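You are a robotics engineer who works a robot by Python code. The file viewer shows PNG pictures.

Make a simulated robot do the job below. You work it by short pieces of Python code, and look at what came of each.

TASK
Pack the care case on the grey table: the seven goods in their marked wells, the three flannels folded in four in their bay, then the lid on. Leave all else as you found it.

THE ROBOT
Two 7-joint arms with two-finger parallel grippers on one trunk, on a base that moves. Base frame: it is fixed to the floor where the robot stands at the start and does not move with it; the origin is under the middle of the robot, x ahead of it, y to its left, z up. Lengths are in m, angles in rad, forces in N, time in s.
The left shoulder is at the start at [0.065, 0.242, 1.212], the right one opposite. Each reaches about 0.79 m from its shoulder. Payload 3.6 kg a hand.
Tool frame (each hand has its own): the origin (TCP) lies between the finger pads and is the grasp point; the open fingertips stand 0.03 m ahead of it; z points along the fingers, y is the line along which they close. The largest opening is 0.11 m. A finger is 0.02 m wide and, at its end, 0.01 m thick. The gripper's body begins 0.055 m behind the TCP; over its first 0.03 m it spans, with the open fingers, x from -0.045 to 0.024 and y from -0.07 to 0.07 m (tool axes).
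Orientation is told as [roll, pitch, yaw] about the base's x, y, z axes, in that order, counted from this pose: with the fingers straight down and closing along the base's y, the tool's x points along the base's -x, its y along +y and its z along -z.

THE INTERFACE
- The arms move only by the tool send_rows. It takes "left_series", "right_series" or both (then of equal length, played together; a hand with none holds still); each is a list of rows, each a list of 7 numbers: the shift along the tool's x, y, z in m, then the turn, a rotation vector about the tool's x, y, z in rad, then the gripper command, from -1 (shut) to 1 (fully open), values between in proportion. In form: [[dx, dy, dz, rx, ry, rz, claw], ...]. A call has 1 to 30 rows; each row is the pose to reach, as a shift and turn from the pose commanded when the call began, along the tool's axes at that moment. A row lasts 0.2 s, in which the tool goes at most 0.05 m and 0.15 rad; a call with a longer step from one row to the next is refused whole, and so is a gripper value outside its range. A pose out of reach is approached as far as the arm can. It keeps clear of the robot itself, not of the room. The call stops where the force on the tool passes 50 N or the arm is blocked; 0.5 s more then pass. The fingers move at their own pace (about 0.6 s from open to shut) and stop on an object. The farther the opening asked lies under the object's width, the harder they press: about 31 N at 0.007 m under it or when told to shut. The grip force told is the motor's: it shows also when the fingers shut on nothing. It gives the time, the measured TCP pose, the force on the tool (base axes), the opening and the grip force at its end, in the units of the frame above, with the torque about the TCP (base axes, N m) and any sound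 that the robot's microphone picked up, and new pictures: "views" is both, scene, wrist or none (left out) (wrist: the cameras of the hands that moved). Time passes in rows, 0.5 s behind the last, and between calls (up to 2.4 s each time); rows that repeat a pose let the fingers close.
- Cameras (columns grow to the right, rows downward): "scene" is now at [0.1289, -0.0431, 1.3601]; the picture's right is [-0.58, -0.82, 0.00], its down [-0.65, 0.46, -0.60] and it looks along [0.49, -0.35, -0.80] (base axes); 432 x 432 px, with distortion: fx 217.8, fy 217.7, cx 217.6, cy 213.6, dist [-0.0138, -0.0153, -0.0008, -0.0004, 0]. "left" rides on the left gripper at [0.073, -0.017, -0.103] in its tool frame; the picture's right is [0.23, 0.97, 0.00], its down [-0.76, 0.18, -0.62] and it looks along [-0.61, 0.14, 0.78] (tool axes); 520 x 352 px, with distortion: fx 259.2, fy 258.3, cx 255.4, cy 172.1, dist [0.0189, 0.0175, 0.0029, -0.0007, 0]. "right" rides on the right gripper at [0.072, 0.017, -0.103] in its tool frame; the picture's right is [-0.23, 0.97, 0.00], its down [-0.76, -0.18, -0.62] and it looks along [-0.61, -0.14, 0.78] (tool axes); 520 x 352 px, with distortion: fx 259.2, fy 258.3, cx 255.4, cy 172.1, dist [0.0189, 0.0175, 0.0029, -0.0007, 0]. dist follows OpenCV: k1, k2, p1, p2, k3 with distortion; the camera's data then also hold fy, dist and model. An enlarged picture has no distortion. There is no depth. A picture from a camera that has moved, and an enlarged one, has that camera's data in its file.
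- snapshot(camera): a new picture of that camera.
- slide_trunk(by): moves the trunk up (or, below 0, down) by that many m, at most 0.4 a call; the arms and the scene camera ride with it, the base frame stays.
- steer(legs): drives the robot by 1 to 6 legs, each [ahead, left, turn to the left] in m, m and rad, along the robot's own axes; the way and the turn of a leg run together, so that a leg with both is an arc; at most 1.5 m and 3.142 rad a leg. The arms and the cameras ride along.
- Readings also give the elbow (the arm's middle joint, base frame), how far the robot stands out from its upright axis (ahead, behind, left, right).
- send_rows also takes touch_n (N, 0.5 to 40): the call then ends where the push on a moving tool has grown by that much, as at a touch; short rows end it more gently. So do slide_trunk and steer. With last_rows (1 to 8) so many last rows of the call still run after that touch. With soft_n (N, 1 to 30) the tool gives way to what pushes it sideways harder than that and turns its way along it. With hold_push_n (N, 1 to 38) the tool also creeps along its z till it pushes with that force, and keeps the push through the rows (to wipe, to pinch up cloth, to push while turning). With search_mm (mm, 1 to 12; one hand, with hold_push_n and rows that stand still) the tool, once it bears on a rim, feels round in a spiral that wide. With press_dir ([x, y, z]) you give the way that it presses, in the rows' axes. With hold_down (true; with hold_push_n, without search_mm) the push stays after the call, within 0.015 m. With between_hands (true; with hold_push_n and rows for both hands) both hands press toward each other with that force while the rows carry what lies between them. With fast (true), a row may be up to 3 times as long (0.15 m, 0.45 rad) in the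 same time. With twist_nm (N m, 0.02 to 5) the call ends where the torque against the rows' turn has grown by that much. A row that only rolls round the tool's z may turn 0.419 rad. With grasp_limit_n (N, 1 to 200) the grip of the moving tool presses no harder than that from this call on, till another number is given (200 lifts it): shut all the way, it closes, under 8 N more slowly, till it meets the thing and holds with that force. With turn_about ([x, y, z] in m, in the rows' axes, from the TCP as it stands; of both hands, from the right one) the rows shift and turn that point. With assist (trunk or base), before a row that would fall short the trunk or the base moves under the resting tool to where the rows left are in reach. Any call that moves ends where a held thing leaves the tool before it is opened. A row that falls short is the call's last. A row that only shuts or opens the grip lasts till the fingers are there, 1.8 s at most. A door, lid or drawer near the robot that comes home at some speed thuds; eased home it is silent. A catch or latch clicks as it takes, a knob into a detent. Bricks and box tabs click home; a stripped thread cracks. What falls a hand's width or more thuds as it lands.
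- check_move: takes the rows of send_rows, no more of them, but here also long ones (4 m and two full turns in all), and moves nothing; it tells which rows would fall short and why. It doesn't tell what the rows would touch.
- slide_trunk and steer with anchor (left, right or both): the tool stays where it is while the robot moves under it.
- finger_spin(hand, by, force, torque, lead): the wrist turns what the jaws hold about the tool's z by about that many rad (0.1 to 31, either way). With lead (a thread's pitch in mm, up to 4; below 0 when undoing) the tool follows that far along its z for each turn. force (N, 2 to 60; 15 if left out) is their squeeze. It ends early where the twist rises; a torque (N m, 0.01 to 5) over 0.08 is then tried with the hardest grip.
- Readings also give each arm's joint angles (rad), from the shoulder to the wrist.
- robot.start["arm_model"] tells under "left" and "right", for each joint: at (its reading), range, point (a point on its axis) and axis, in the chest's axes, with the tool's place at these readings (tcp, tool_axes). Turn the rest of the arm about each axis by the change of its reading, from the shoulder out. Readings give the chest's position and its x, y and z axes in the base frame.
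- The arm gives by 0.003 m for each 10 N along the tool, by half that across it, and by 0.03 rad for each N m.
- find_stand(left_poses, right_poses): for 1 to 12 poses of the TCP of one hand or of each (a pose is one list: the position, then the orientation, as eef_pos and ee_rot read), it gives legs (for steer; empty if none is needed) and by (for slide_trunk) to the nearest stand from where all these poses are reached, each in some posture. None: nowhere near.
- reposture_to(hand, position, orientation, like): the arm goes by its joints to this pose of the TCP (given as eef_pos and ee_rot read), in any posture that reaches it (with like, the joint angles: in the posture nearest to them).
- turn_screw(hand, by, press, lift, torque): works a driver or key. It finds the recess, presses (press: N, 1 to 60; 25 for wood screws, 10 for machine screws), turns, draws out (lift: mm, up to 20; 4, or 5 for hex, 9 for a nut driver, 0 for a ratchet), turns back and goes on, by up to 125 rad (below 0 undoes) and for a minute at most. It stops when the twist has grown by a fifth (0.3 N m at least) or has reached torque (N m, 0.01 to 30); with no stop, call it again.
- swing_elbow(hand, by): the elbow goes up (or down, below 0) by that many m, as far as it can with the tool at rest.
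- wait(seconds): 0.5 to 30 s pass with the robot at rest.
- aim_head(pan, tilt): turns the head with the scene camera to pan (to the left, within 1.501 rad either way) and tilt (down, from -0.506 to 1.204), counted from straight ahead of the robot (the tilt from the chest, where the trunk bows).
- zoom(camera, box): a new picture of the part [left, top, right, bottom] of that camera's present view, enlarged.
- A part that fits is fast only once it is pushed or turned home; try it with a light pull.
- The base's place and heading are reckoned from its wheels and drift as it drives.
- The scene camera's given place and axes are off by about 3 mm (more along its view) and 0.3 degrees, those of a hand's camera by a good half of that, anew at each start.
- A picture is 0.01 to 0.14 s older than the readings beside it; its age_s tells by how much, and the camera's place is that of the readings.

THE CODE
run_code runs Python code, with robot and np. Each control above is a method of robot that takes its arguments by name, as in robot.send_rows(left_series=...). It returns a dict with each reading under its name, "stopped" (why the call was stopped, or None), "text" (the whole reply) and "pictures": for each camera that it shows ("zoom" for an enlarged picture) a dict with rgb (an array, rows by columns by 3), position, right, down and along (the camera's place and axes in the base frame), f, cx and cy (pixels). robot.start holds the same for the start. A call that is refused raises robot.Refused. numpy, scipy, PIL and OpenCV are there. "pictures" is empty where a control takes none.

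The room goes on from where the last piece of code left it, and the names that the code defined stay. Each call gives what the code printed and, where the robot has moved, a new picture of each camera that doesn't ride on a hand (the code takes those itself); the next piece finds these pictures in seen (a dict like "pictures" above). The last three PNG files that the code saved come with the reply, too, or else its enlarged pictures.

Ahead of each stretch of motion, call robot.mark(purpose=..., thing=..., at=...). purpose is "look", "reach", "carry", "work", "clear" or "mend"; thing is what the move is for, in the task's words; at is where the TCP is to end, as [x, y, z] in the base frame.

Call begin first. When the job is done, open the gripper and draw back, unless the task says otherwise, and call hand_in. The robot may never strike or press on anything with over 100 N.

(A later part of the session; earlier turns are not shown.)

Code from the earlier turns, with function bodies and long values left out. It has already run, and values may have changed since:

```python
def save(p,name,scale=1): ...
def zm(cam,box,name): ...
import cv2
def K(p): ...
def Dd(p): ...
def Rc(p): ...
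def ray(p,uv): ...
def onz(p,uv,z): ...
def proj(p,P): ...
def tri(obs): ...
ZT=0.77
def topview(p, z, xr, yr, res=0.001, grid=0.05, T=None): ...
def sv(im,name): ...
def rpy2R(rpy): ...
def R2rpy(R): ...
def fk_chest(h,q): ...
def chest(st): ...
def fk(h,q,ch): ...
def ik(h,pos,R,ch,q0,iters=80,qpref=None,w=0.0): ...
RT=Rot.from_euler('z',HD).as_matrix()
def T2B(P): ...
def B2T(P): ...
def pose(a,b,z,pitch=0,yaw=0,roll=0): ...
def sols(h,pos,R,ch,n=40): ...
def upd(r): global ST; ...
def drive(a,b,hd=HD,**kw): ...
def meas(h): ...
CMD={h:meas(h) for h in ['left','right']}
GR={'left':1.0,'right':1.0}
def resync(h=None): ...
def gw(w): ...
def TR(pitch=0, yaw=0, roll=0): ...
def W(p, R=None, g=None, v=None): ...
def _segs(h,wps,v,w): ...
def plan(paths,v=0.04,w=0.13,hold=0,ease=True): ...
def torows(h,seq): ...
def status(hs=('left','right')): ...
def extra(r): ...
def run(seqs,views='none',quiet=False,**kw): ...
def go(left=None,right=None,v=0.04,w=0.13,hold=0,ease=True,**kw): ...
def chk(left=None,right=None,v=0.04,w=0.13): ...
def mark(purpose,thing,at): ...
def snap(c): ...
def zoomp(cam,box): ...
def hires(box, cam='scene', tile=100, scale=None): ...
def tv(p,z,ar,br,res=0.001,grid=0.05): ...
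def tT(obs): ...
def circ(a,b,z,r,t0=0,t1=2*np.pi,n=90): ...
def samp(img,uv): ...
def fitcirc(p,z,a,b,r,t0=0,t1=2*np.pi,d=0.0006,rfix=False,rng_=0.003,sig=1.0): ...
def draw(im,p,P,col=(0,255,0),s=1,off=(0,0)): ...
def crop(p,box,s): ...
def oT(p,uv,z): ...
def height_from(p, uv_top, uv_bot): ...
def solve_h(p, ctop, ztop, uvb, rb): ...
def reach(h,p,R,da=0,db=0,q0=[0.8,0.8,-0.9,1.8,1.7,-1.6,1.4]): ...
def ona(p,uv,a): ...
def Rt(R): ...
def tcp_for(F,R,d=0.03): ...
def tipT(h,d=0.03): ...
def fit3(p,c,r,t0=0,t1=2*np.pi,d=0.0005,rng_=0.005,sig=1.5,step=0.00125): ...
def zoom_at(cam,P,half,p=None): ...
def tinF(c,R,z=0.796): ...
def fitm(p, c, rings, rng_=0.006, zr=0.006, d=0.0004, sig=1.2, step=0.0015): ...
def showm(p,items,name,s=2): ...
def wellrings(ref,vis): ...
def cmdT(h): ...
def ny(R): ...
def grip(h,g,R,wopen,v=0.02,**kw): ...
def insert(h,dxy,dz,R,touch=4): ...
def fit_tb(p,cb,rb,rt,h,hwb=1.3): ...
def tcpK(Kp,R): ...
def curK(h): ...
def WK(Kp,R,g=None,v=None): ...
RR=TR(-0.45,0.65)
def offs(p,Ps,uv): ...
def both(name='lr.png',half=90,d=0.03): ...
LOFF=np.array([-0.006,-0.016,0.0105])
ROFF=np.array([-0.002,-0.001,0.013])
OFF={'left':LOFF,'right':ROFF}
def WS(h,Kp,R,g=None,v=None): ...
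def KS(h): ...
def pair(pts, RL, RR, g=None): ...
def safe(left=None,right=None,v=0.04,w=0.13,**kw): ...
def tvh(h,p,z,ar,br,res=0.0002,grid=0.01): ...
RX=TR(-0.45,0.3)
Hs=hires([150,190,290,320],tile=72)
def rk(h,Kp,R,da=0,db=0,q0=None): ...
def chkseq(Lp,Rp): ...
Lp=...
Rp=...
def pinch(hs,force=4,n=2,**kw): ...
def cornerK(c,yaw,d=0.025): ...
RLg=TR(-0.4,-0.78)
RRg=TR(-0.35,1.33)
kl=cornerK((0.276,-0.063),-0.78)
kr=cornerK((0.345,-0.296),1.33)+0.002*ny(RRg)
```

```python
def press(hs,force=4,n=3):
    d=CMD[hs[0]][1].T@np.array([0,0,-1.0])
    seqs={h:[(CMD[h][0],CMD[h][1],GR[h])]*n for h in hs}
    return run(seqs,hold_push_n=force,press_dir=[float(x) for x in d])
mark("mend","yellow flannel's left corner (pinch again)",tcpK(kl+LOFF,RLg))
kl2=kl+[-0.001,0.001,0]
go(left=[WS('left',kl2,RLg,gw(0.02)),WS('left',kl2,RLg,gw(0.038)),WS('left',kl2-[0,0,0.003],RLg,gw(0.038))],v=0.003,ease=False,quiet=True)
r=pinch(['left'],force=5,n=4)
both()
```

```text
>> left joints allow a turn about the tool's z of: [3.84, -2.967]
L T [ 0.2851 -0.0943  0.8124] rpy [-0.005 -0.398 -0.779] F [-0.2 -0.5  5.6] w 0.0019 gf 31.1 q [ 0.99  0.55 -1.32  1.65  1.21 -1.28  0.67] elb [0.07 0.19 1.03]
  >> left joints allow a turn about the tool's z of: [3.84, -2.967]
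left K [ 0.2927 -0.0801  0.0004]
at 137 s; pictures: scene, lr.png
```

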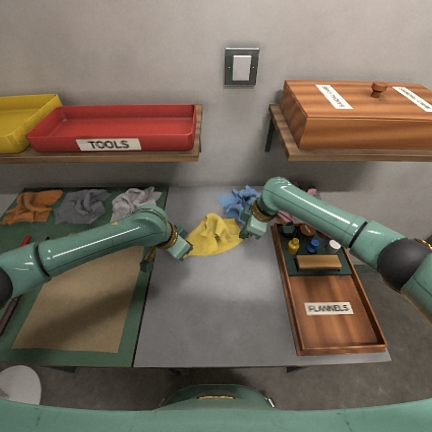

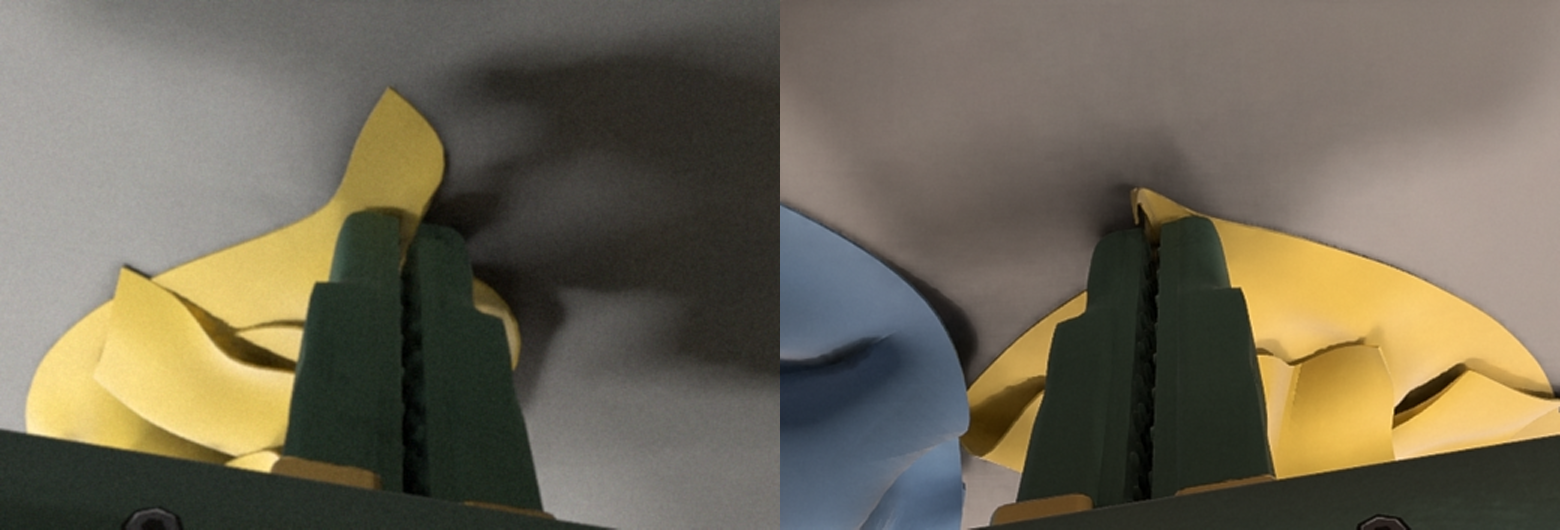

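```python
RLh=TR(-0.4,-0.72); RRh=TR(-0.4,0.72)
mark("carry","yellow flannel (let it hang)",tcpK([0.175,-0.27,1.04],RRh))
safe(left=[WS('left',[0.262,-0.075,ZT+0.035],RLg),WS('left',[0.21,-0.068,ZT+0.14],RLh),WS('left',[0.178,-0.067,ZT+0.255],RLh)],
     right=[WS('right',[0.295,-0.272,ZT+0.035],TR(-0.38,1.1)),WS('right',[0.215,-0.269,ZT+0.14],TR(-0.4,0.8)),WS('right',[0.178,-0.269,ZT+0.255],RRh)],v=0.028)
Hs=hires([130,200,310,340],tile=100); save(Hs,'z1.png',1.3)
both(half=170)
```

```text
CHECK 13 rows: every row is in reach
L T [ 0.1698 -0.0826  1.0651] rpy [ 0.011 -0.395 -0.72 ] F [ 0.3  0.2 -0.2] w 0.0019 gf 30.9 q [ 1.52  0.74 -1.26  2.39  1.91 -1.88  1.48] elb [0.1  0.25 1.18]
R T [ 0.1741 -0.2724  1.0686] rpy [-0.002 -0.403  0.725] F [-0.2  0.5 -0.1] w 0.0019 gf 31.2 q [ 1.51  0.68 -1.24  2.35  1.91 -1.92  1.51] elb [ 0.11 -0.6   1.17]
  >> left joints allow a turn about the tool's z of: [4.887, -1.571]
  >> right joints allow a turn about the tool's z of: [1.571, -4.887]
at 141 s; pictures: scene, z1.png, lr.png
```

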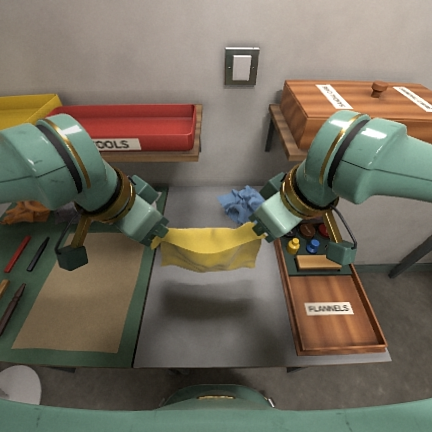

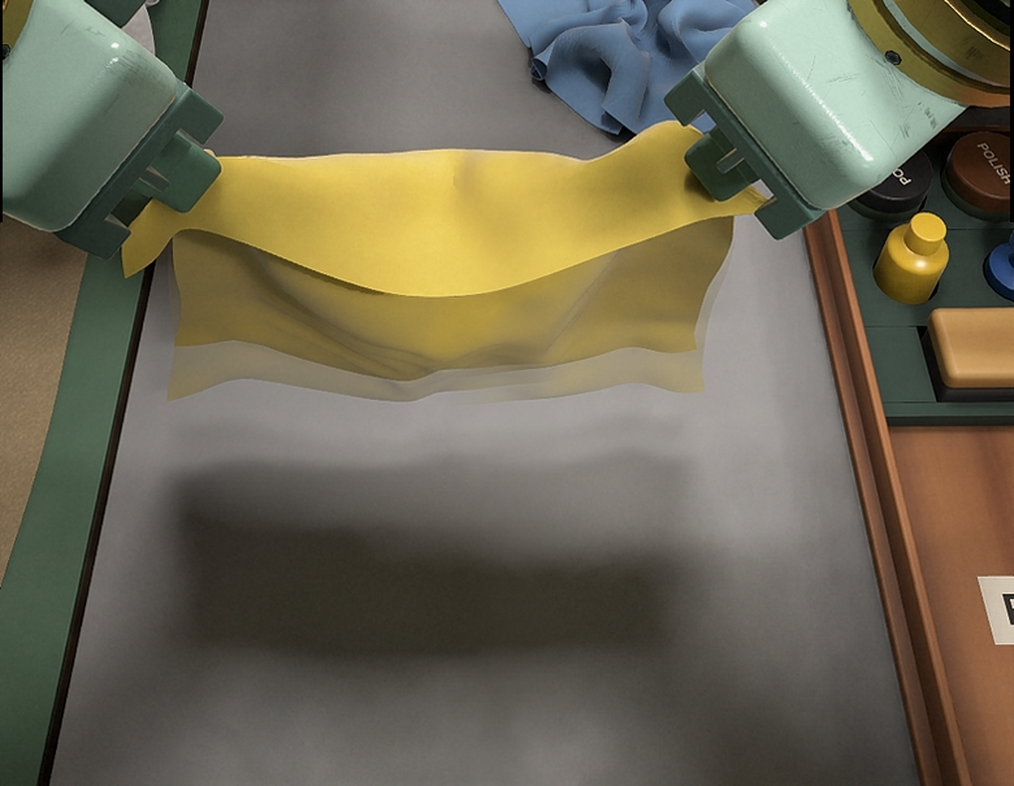

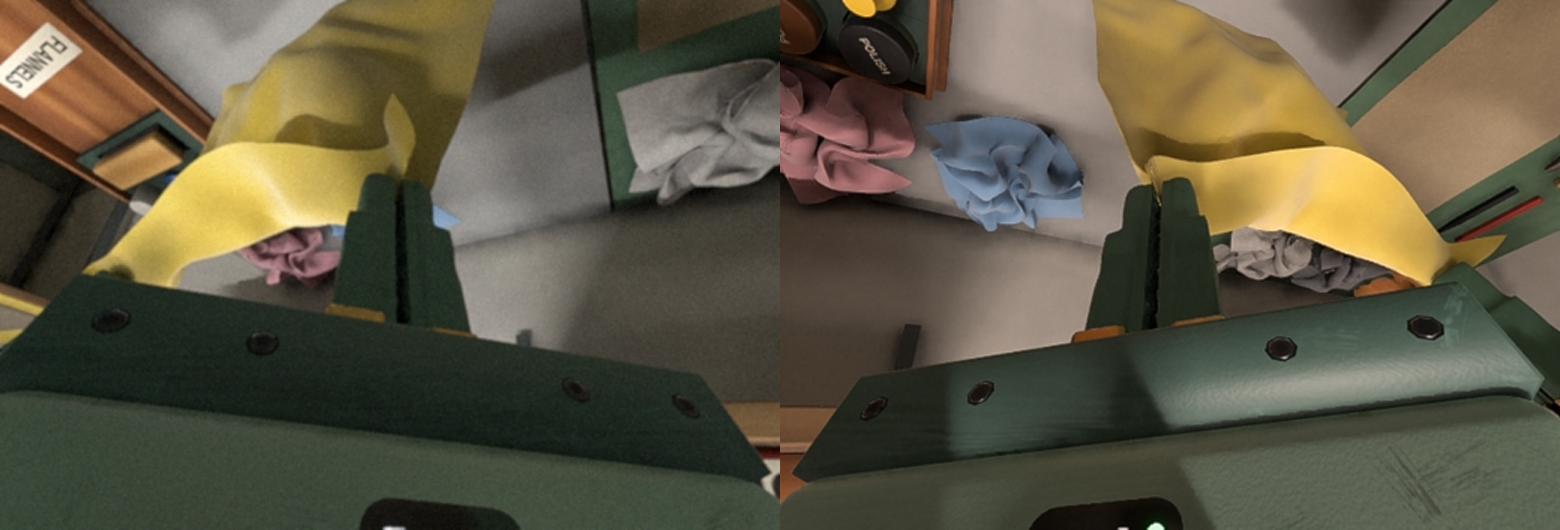

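```python
pp=pair([(0.192,-0.168,0.228,0.21),(0.245,-0.168,0.182,0.212),(0.302,-0.168,0.128,0.212)],RLh,RRh)
mark("work","yellow flannel (lay its lower half down)",tcpK([0.302,-0.275,0.91],RRh))
safe(**pp,v=0.018,w=0.08)
Hs=hires([150,200,290,320],tile=72); save(Hs,'z1.png',1.2)
sv(tv(Hs,ZT+0.001,(0.14,0.42),(-0.36,0.0),0.0004,0.02),'t.png')
```

```text
CHECK 11 rows: every row is in reach
L T [ 0.2937 -0.0767  0.9389] rpy [ 0.007 -0.398 -0.721] F [0.3 0.  0.3] w 0.0019 gf 30.8 q [ 1.17  0.64 -1.22  1.87  1.49 -1.61  0.9 ] elb [0.09 0.22 1.09]
R T [ 0.2985 -0.2779  0.9409] rpy [ 0.004 -0.405  0.722] F [-0.2  0.7  0.3] w 0.0019 gf 31.3 q [ 1.16  0.58 -1.19  1.83  1.48 -1.64  0.91] elb [ 0.1  -0.58  1.08]
  >> left joints allow a turn about the tool's z of: [3.84, -2.094]
  >> right joints allow a turn about the tool's z of: [2.094, -3.84]
at 144 s; pictures: scene, z1.png, t.png
```

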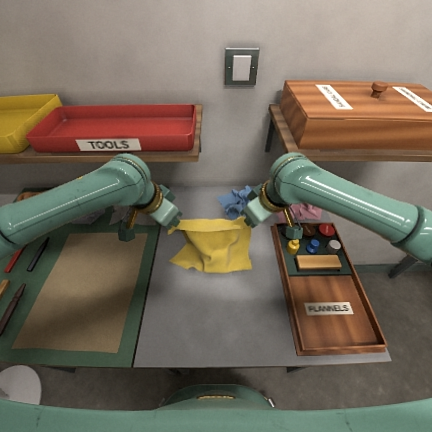

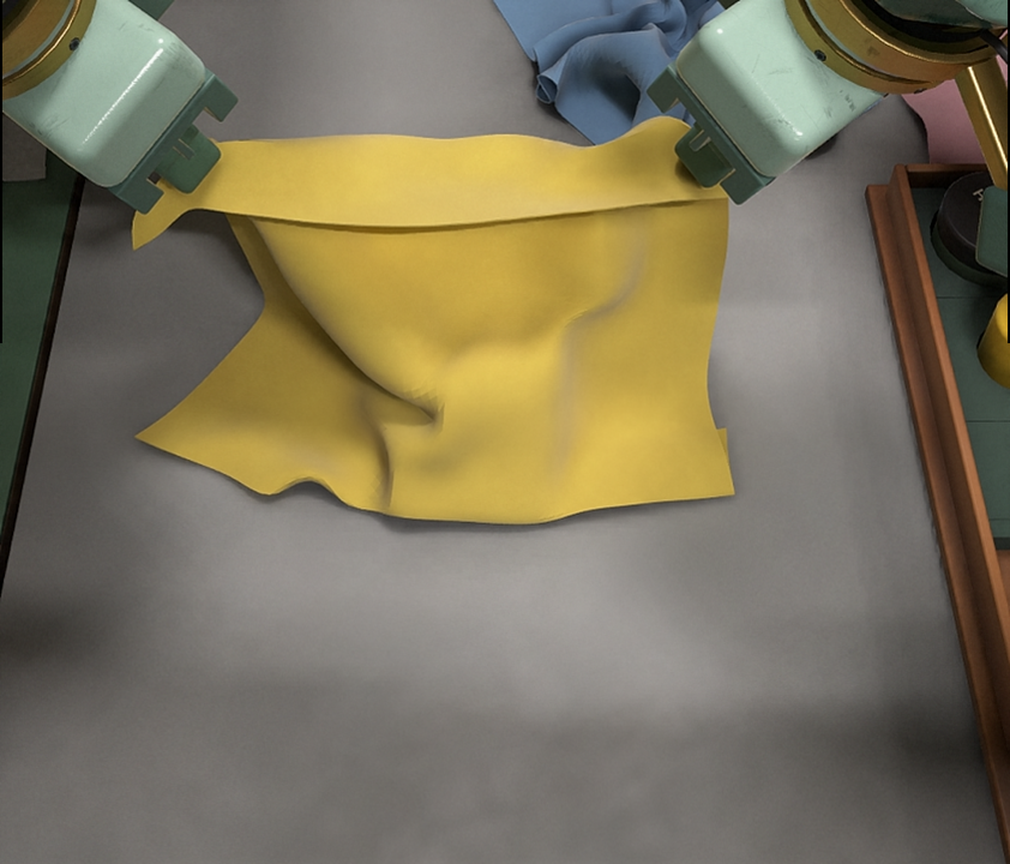

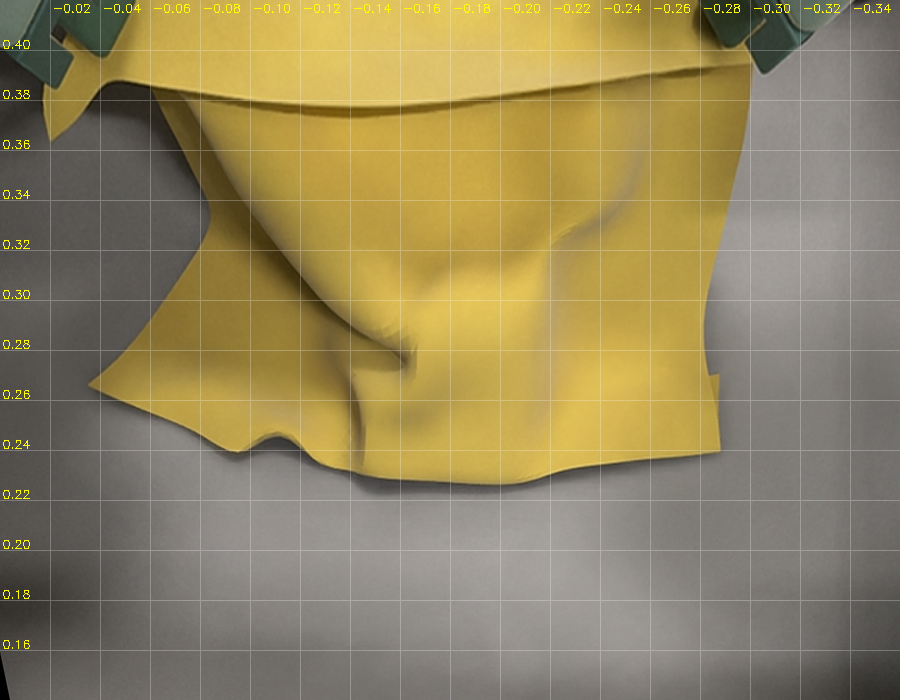

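```python
RLv=TR(-0.1,-0.72); RRv=TR(-0.1,0.72)
a1=pair([(0.23,-0.168,0.20,0.212)],TR(-0.3,-0.72),TR(-0.3,0.72)); a2=pair([(0.15,-0.168,0.248,0.214),(0.11,-0.168,0.252,0.214,0.012)],RLv,RRv)
pp={h:a1[h]+a2[h] for h in a1}
mark("mend","yellow flannel (lift it to lay it again)",tcpK([0.11,-0.275,1.035],RRv))
safe(**pp,v=0.022,w=0.08)
Z=zoomp('scene',[130,220,300,390]); save(Z,'z1.png',2)
both(half=170)
```

```text
CHECK 13 rows: every row is in reach
L T [ 0.1082 -0.0827  1.0614] rpy [ 0.007 -0.098 -0.714] F [-0.   0.3 -0.2] w 0.0019 gf 31.3 q [ 1.72  0.62 -1.44  2.4   2.26 -1.97  1.71] elb [0.12 0.21 1.22]
R T [ 0.1131 -0.2722  1.0645] rpy [-0.003 -0.101  0.72 ] F [-1.1  1.2  0.6] w 0.0019 gf 31.1 q [ 1.7   0.56 -1.41  2.35  2.26 -2.01  1.74] elb [ 0.13 -0.57  1.22]
  >> left joints allow a turn about the tool's z of: [5.236, -2.443]
  >> right joints allow a turn about the tool's z of: [2.618, -5.236]
at 148 s; pictures: scene, z1.png, lr.png
```

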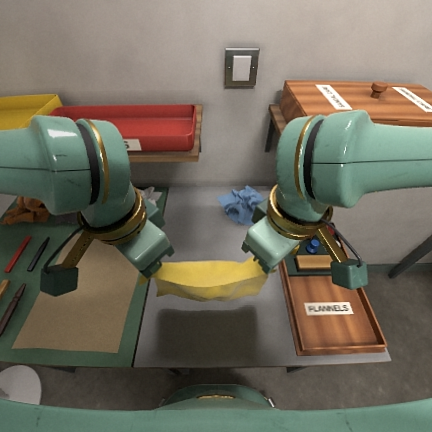

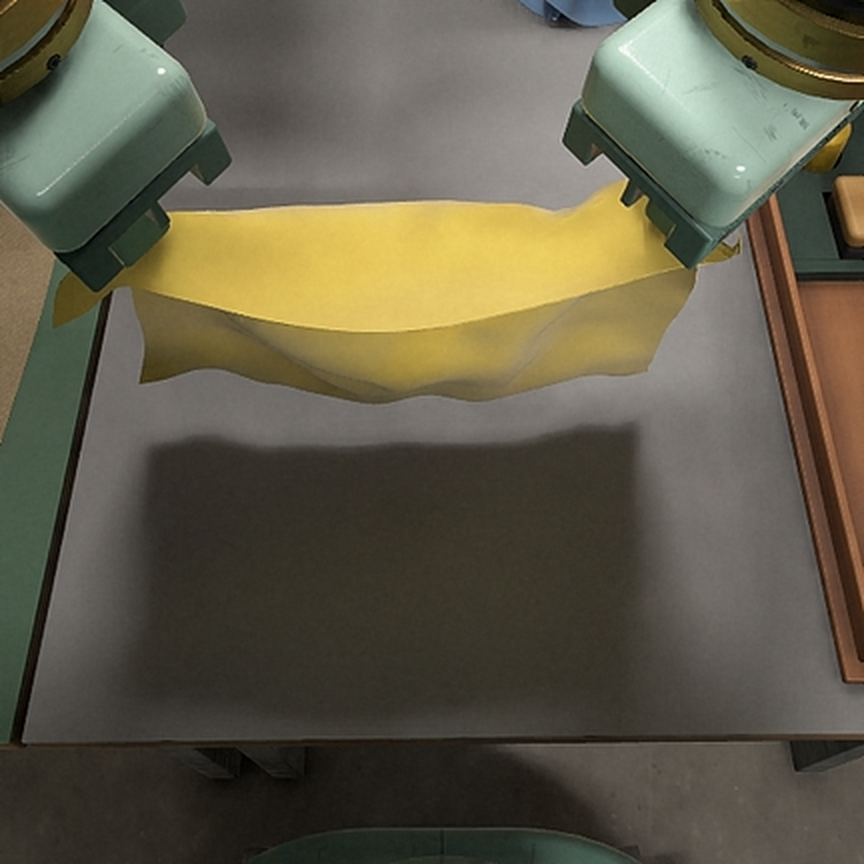

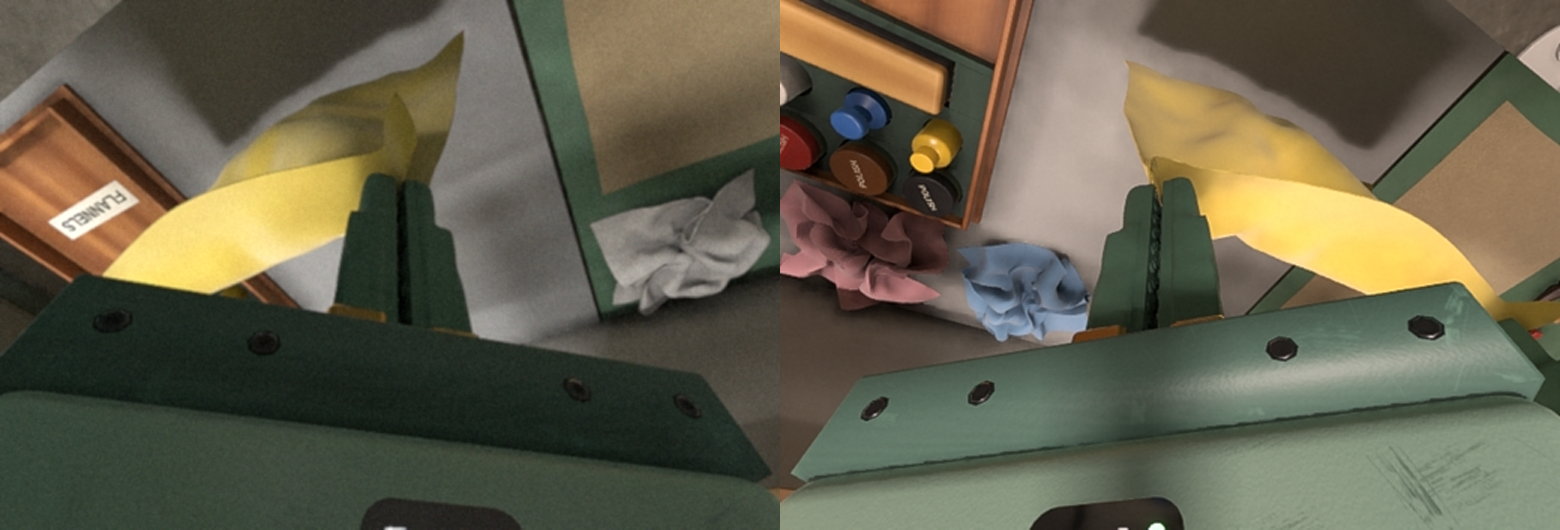

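```python
def shifted(p,h):
    q=dict(p); q['position']=np.array(p['position'])-RT@OFF[h]; return q
Z=zoomp('scene',[130,220,300,390]); L=snap('left'); R_=snap('right')
def mask(p,col):
    hsv=cv2.cvtColor(p['rgb'],cv2.COLOR_RGB2HSV).astype(int); H_,S_,V_=hsv[...,0],hsv[...,1],hsv[...,2]
    if col=='yellow': return (H_>=18)&(H_<=34)&(S_>120)&(V_>45)
    if col=='blue': return (H_>=98)&(H_<=118)&(S_>50)&(V_>45)
    if col=='pink': return ((H_>=160)|(H_<=2))&(S_>50)&(S_<150)&(V_>45)
save(Z,'z1.png',2)
sv(np.hstack([cv2.resize(L['rgb'],None,fx=1.5,fy=1.5),cv2.resize(R_['rgb'],None,fx=1.5,fy=1.5)]),'lr.png')
```

```text
at 149 s; pictures: z1.png, lr.png
```

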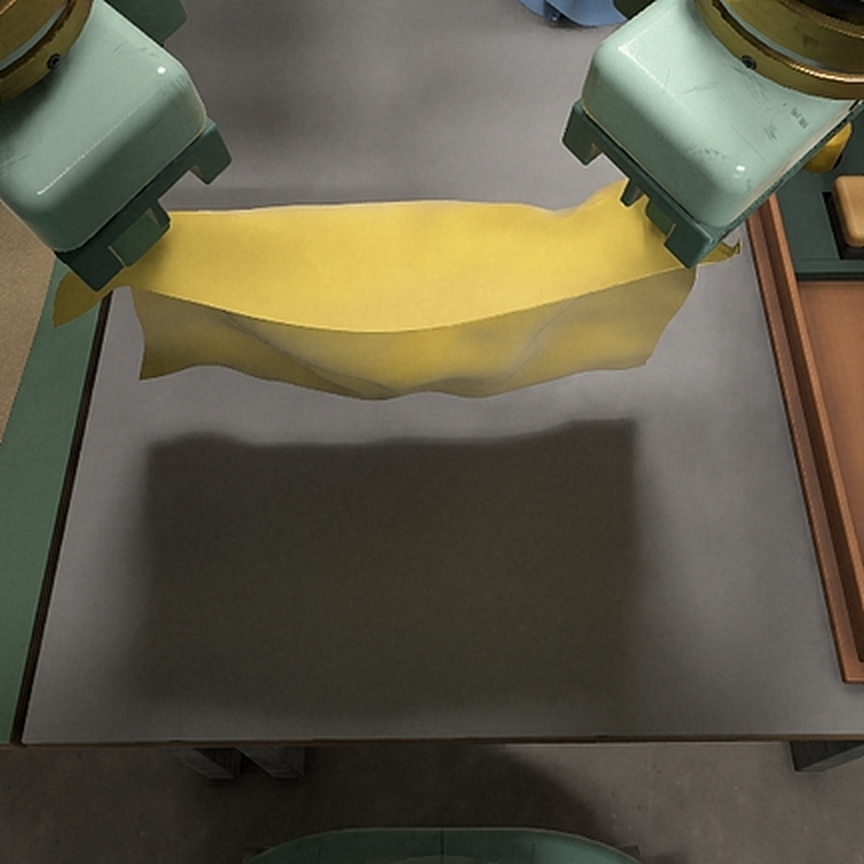

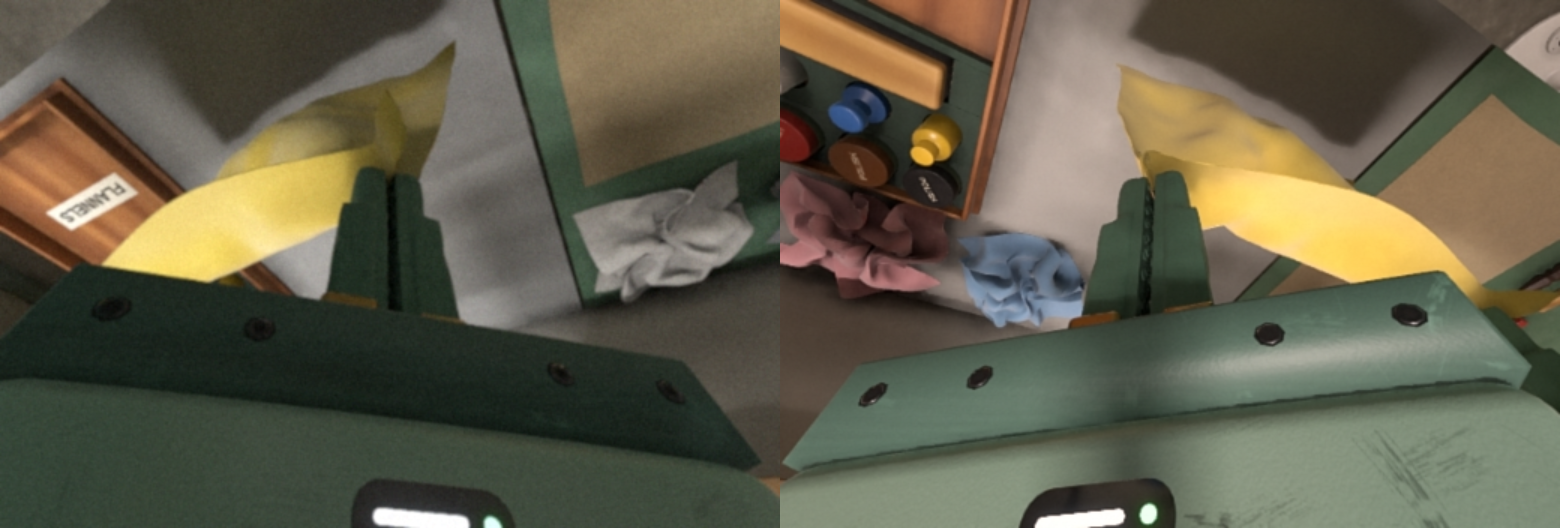

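```python
print(tT([(Z,(140/2,380/2)),(shifted(L,'left'),(455/1.5,41/1.5))]))
print(tT([(Z,(646/2,365/2)),(shifted(R_,'right'),((1119-780)/1.5,66/1.5))]))
print(KS('left'),KS('right'))
```

```text
(array([ 0.1518, -0.0226,  0.7863]), [0.0003, 0.0003])
(array([ 0.1464, -0.2879,  0.8211]), [0.0, 0.0])
[ 0.109  -0.0619  1.0201] [ 0.11   -0.2758  1.0206]
at 149 s; pictures: none, as the robot has not moved
```

```python
a1=pair([(0.135,-0.168,0.236,0.214),(0.205,-0.168,0.196,0.215)],TR(-0.2,-0.72),TR(-0.2,0.72)); a2=pair([(0.255,-0.168,0.162,0.215),(0.29,-0.168,0.128,0.215)],RLh,RRh)
pp={h:a1[h]+a2[h] for h in a1}
mark("work","yellow flannel (lay its lower half down)",tcpK([0.29,-0.275,0.91],RRh))
safe(**pp,v=0.024,w=0.1)
Hs=hires([150,200,290,320],tile=72); save(Hs,'z1.png',1.2)
sv(tv(Hs,ZT+0.001,(0.14,0.42),(-0.36,0.0),0.0004,0.02),'t.png')
```

```text
CHECK 10 rows: every row is in reach
L T [ 0.2814 -0.0753  0.9394] rpy [ 0.005 -0.4   -0.725] F [0.3 0.1 0. ] w 0.0019 gf 30.6 q [ 1.17  0.66 -1.23  1.92  1.49 -1.61  0.93] elb [0.09 0.23 1.09]
R T [ 0.2865 -0.2786  0.9409] rpy [ 0.002 -0.398  0.726] F [-0.1  0.8  0.1] w 0.0019 gf 31.6 q [ 1.13  0.59 -1.17  1.88  1.49 -1.68  0.94] elb [ 0.09 -0.58  1.07]
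  >> left joints allow a turn about the tool's z of: [3.84, -2.094]
  >> right joints allow a turn about the tool's z of: [2.094, -3.84]
at 152 s; pictures: scene, z1.png, t.png
```

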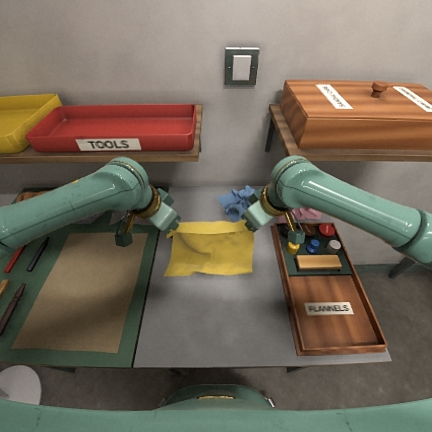

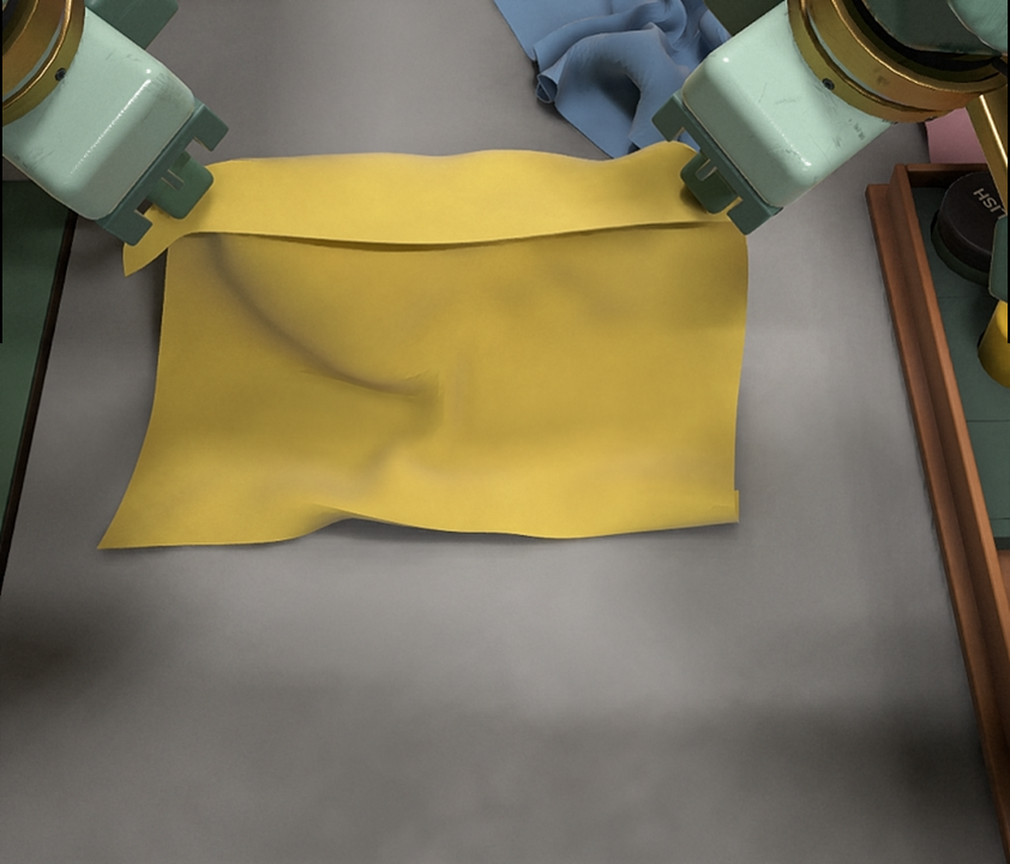

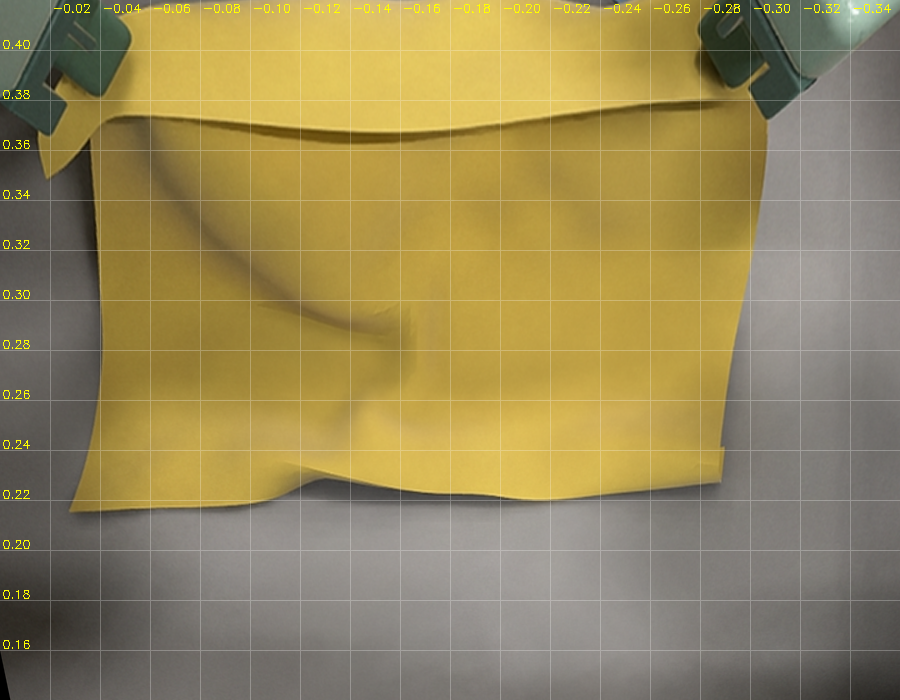

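```python
kl=np.array([0.232,-0.048,ZT+0.006]); kr=np.array([0.236,-0.261,ZT+0.006])
mark("work","yellow flannel (first fold)",tcpK(kr+ROFF,RRh))
safe(left=[WS('left',[0.305,-0.056,ZT+0.105],RLh),WS('left',[0.293,-0.052,ZT+0.075],RLh),WS('left',[0.258,-0.049,ZT+0.036],RLh),WS('left',kl,RLh,v=0.012)],
     right=[WS('right',[0.308,-0.27,ZT+0.105],RRh),WS('right',[0.297,-0.265,ZT+0.075],RRh),WS('right',[0.262,-0.262,ZT+0.036],RRh),WS('right',kr,RRh,v=0.012)],v=0.018)
Hs=hires([150,200,280,300],tile=72)
ZL=zoom_at('left',tipT('left'),110); ZR=zoom_at('right',tipT('right'),110)
sv(np.hstack([tvh('left',ZL,ZT+0.003,(0.19,0.31),(-0.13,0.0)),tvh('right',ZR,ZT+0.003,(0.19,0.31),(-0.32,-0.19))]),'t.png')
sv(tv(Hs,ZT+0.003,(0.18,0.41),(-0.32,-0.0),0.0003,0.02),'t2.png')
```

```text
CHECK 11 rows: every row is in reach
L T [ 0.2236 -0.0625  0.8176] rpy [ 0.009 -0.398 -0.725] F [ 0.5 -0.   0.2] w 0.0019 gf 30.9 q [ 0.87  0.71 -1.3   1.94  1.1  -1.37  0.87] elb [0.03 0.24 1.03]
R T [ 0.2325 -0.2645  0.8194] rpy [-0.002 -0.401  0.722] F [0.  0.8 0.3] w 0.0019 gf 31.7 q [ 0.86  0.57 -1.26  1.87  1.09 -1.46  0.91] elb [ 0.05 -0.57  1.01]
  >> left joints allow a turn about the tool's z of: [4.538, -2.793]
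  >> right joints allow a turn about the tool's z of: [2.618, -4.712]
at 155 s; pictures: scene, t.png, t2.png
```

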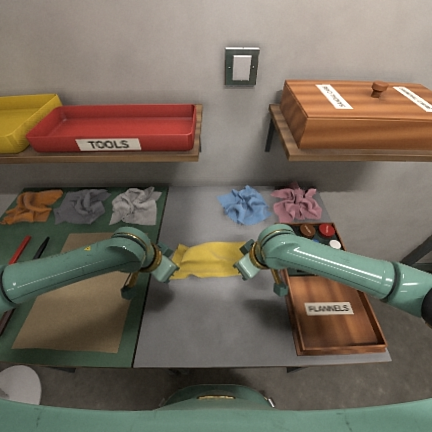

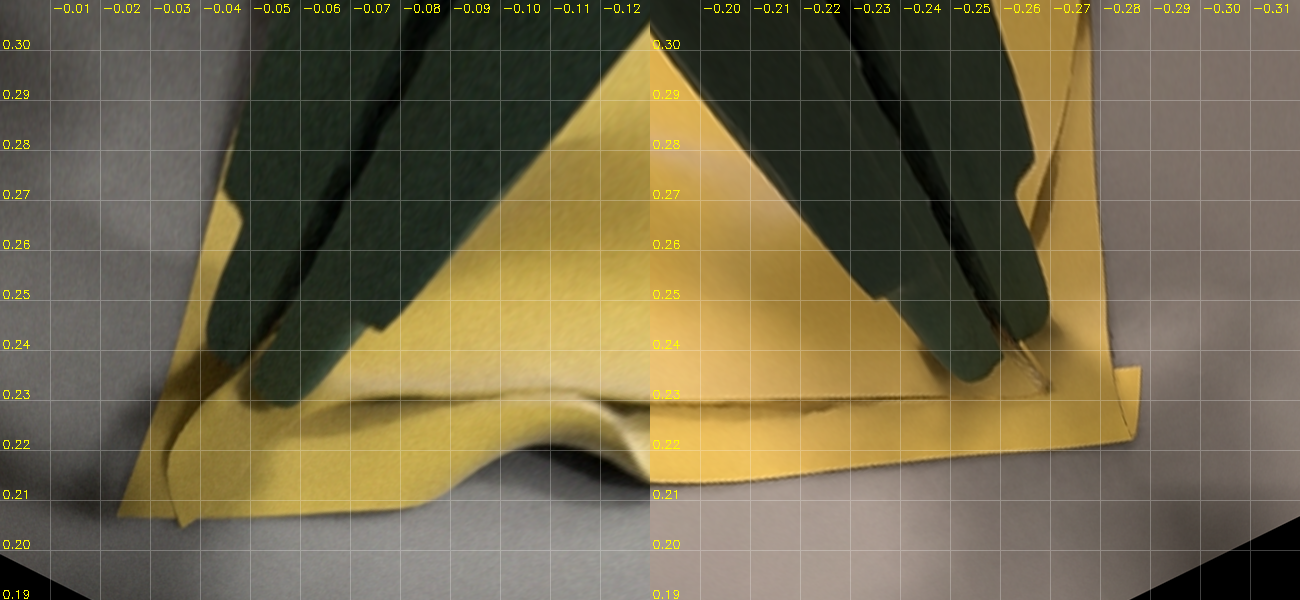

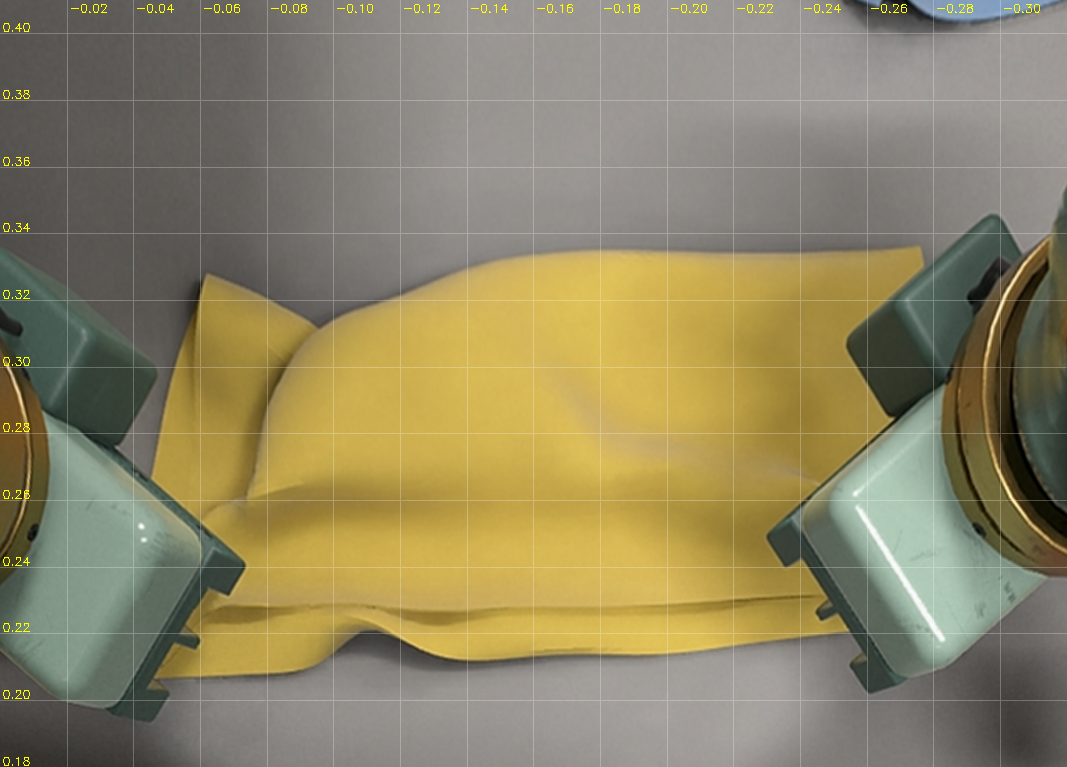

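```python
kl=np.array([0.217,-0.046,ZT+0.004]); kr=np.array([0.226,-0.263,ZT+0.004])
mark("work","yellow flannel (first fold)",tcpK(kr+ROFF,RRh))
go(left=[WS('left',kl+[0.002,0,0.003],RLh),WS('left',kl,RLh)],right=[WS('right',kr+[0.002,0,0.003],RRh),WS('right',kr,RRh)],v=0.008,ease=False)
mark("clear","yellow flannel",tcpK(kr+ROFF+[0,-0.03,0.07],RRh))
go(left=[WS('left',kl,RLh,gw(0.04))],right=[WS('right',kr,RRh,gw(0.04))],ease=False,quiet=True)
go(left=[WS('left',kl+[0,0.003,0.025],RLh,v=0.02),WS('left',kl+[-0.035,0.02,0.06],TR(-0.45,-0.6))],right=[WS('right',kr+[0,-0.003,0.025],RRh,v=0.02),WS('right',kr+[0.03,-0.05,0.075],TR(-0.35,1.3))],v=0.03)
Hs=hires([150,200,280,300],tile=72); save(Hs,'z1.png',1.5)
sv(tv(Hs,ZT+0.003,(0.18,0.41),(-0.32,-0.0),0.0003,0.02),'t2.png')
both(half=170)
```

```text
L T [ 0.208  -0.0606  0.8155] rpy [ 0.007 -0.398 -0.725] F [ 0.2 -1.4  0.7] w 0.0019 gf 30.6 q [ 0.84  0.74 -1.31  1.99  1.07 -1.37  0.9 ] elb [0.02 0.25 1.03]
R T [ 0.2221 -0.2655  0.818 ] rpy [ 0.    -0.404  0.722] F [0.3 2.2 1.7] w 0.0019 gf 31.3 q [ 0.84  0.58 -1.27  1.9   1.08 -1.46  0.93] elb [ 0.04 -0.58  1.01]
  >> left joints allow a turn about the tool's z of: [4.712, -2.793]
  >> right joints allow a turn about the tool's z of: [2.618, -4.712]
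  >> left joints allow a turn about the tool's z of: [4.712, -2.793]
  >> right joints allow a turn about the tool's z of: [2.618, -4.712]
L T [ 0.1722 -0.0403  0.8755] rpy [ 0.003 -0.445 -0.603] F [ 0.1 -0.1 -0.1] w 0.04 gf 0.1 q [ 0.84  0.88 -1.26  2.29  1.08 -1.53  1.19] elb [0.01 0.28 1.05]
R T [ 0.2533 -0.3161  0.8913] rpy [-0.002 -0.351  1.305] F [1.2 0.9 0.9] w 0.04 gf 0.0 q [ 1.06  0.72 -1.21  1.85  1.65 -1.52  0.16] elb [ 0.06 -0.61  1.07]
  >> left joints allow a turn about the tool's z of: [4.887, -2.618]
  >> right joints allow a turn about the tool's z of: [2.793, -3.142]
at 159 s; pictures: scene, z1.png, t2.png, lr.png
```

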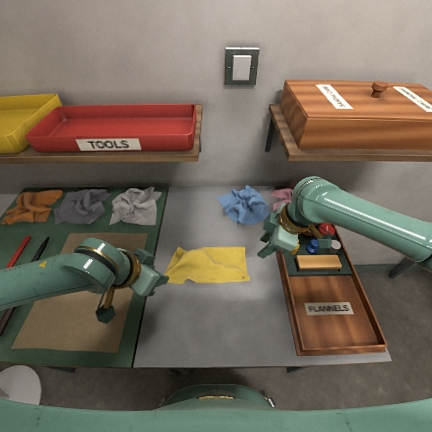

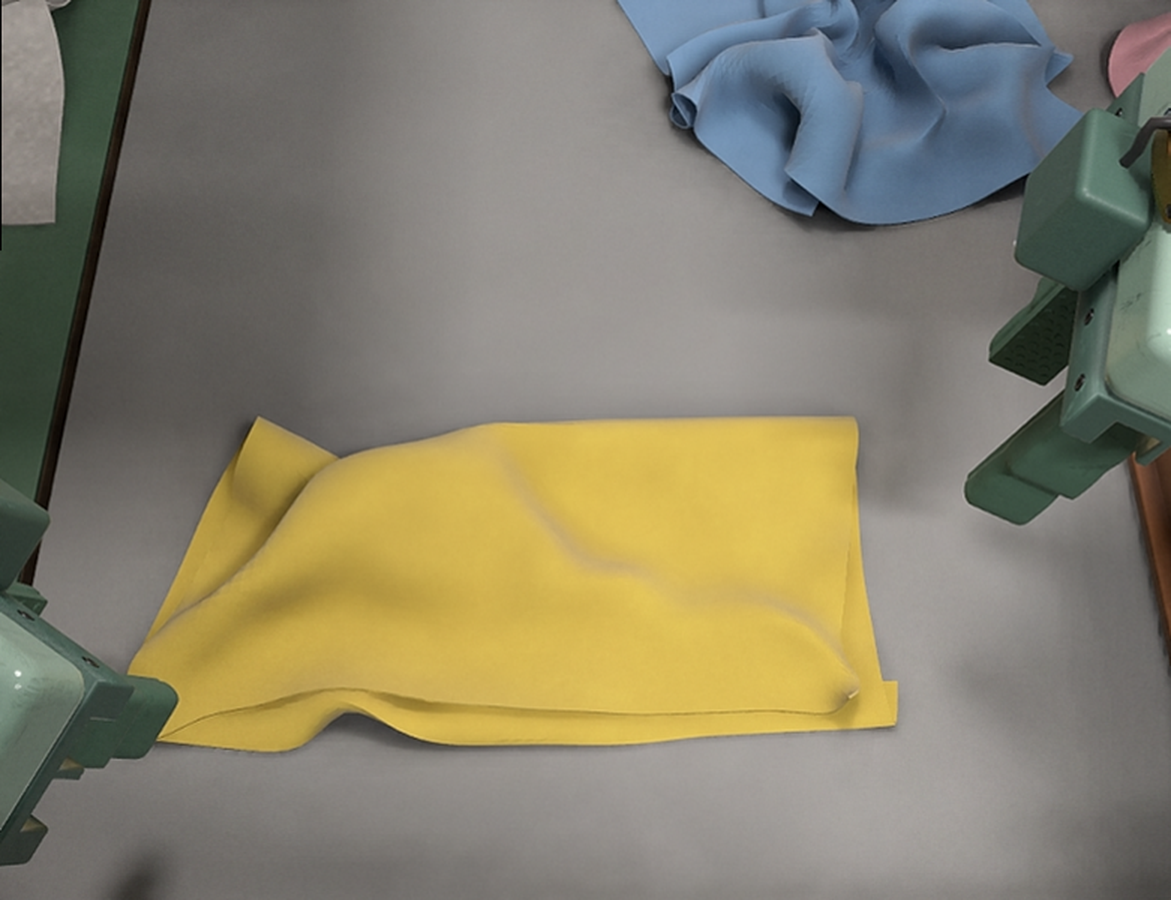

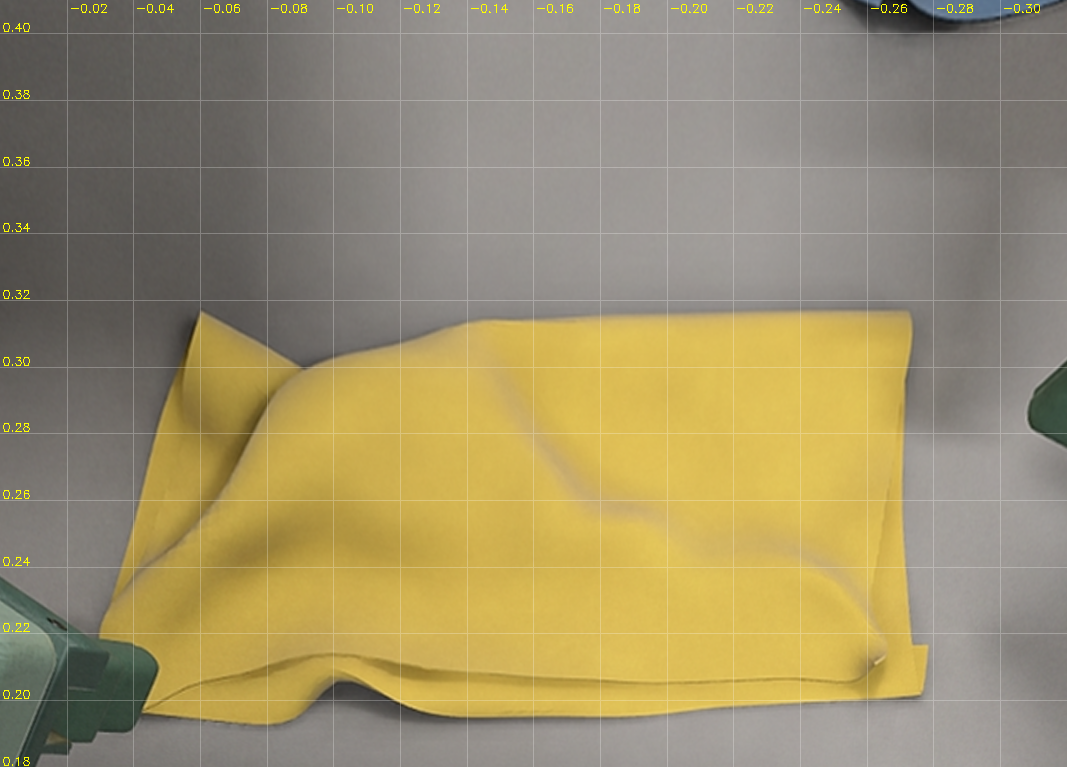

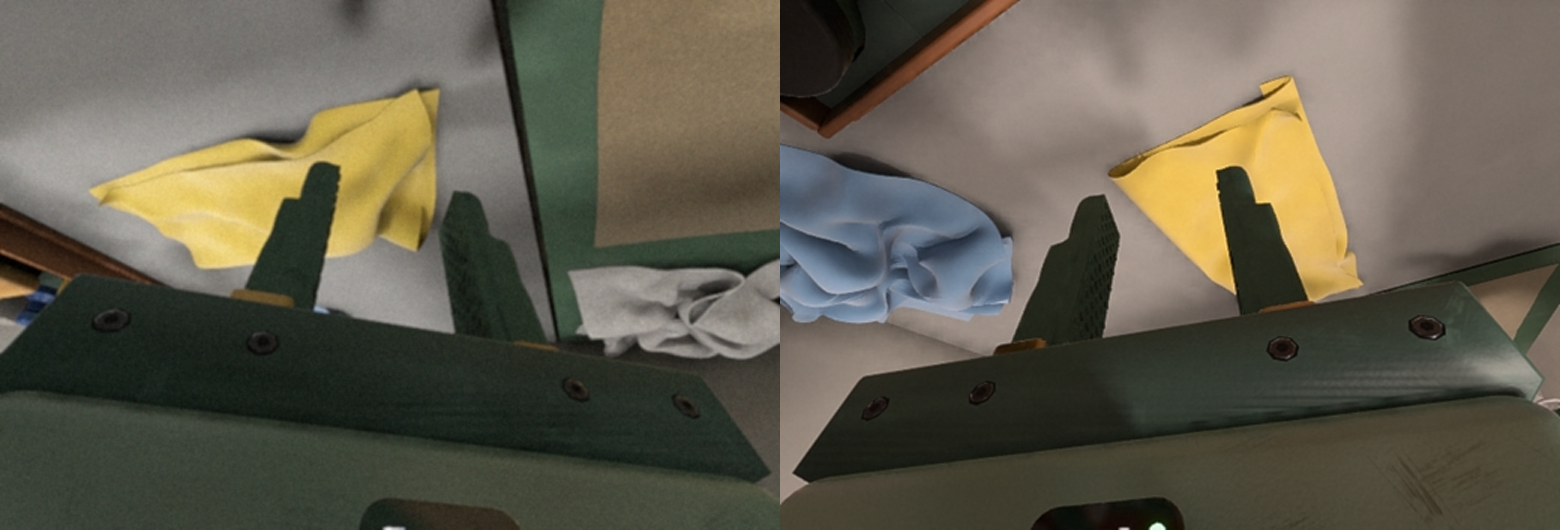

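```python
RF=TR(-0.15,np.pi); RD=TR(-0.4,-1.2)
kf=np.array([0.309,-0.252,ZT+0.004]); kd=np.array([0.301,-0.066,ZT+0.004])
mark("reach","yellow flannel's right short edge",tcpK(kf+ROFF,RF))
safe(left=[WS('left',[0.25,-0.05,ZT+0.05],TR(-0.42,-0.9),gw(0.02)),WS('left',kd+[0,0,0.016],RD,-1)],
     right=[WS('right',[0.29,-0.285,ZT+0.06],TR(-0.25,2.3),gw(0.036)),WS('right',kf+[0,0,0.016],RF,gw(0.034))],v=0.03,w=0.135)
ZL=zoom_at('left',tipT('left'),110); ZR=zoom_at('right',tipT('right'),110)
sv(np.hstack([tvh('left',ZL,ZT+0.003,(0.24,0.36),(-0.13,0.0)),tvh('right',ZR,ZT+0.003,(0.24,0.36),(-0.32,-0.19))]),'t.png')
both(half=110)
```

```text
CHECK 15 rows: every row is in reach
L T [ 0.2938 -0.0798  0.8313] rpy [ 0.002 -0.398 -1.198] F [0.2 0.7 0.2] w 0.0 gf 23.8 q [ 1.02  0.58 -1.26  1.58  1.5  -1.3   0.07] elb [0.08 0.2  1.04]
R T [ 0.3012 -0.253   0.8319] rpy [ 0.004 -0.152 -3.135] F [2.6 2.4 3.1] w 0.0339 gf 0.0 q [ 1.16  0.18 -1.27  1.11  1.76 -1.94 -1.65] elb [ 0.13 -0.46  1.06]
  >> left joints allow a turn about the tool's z of: [2.967, -2.967]
  >> right joints allow a turn about the tool's z of: [4.712, -1.396]
at 162 s; pictures: scene, t.png, lr.png
```

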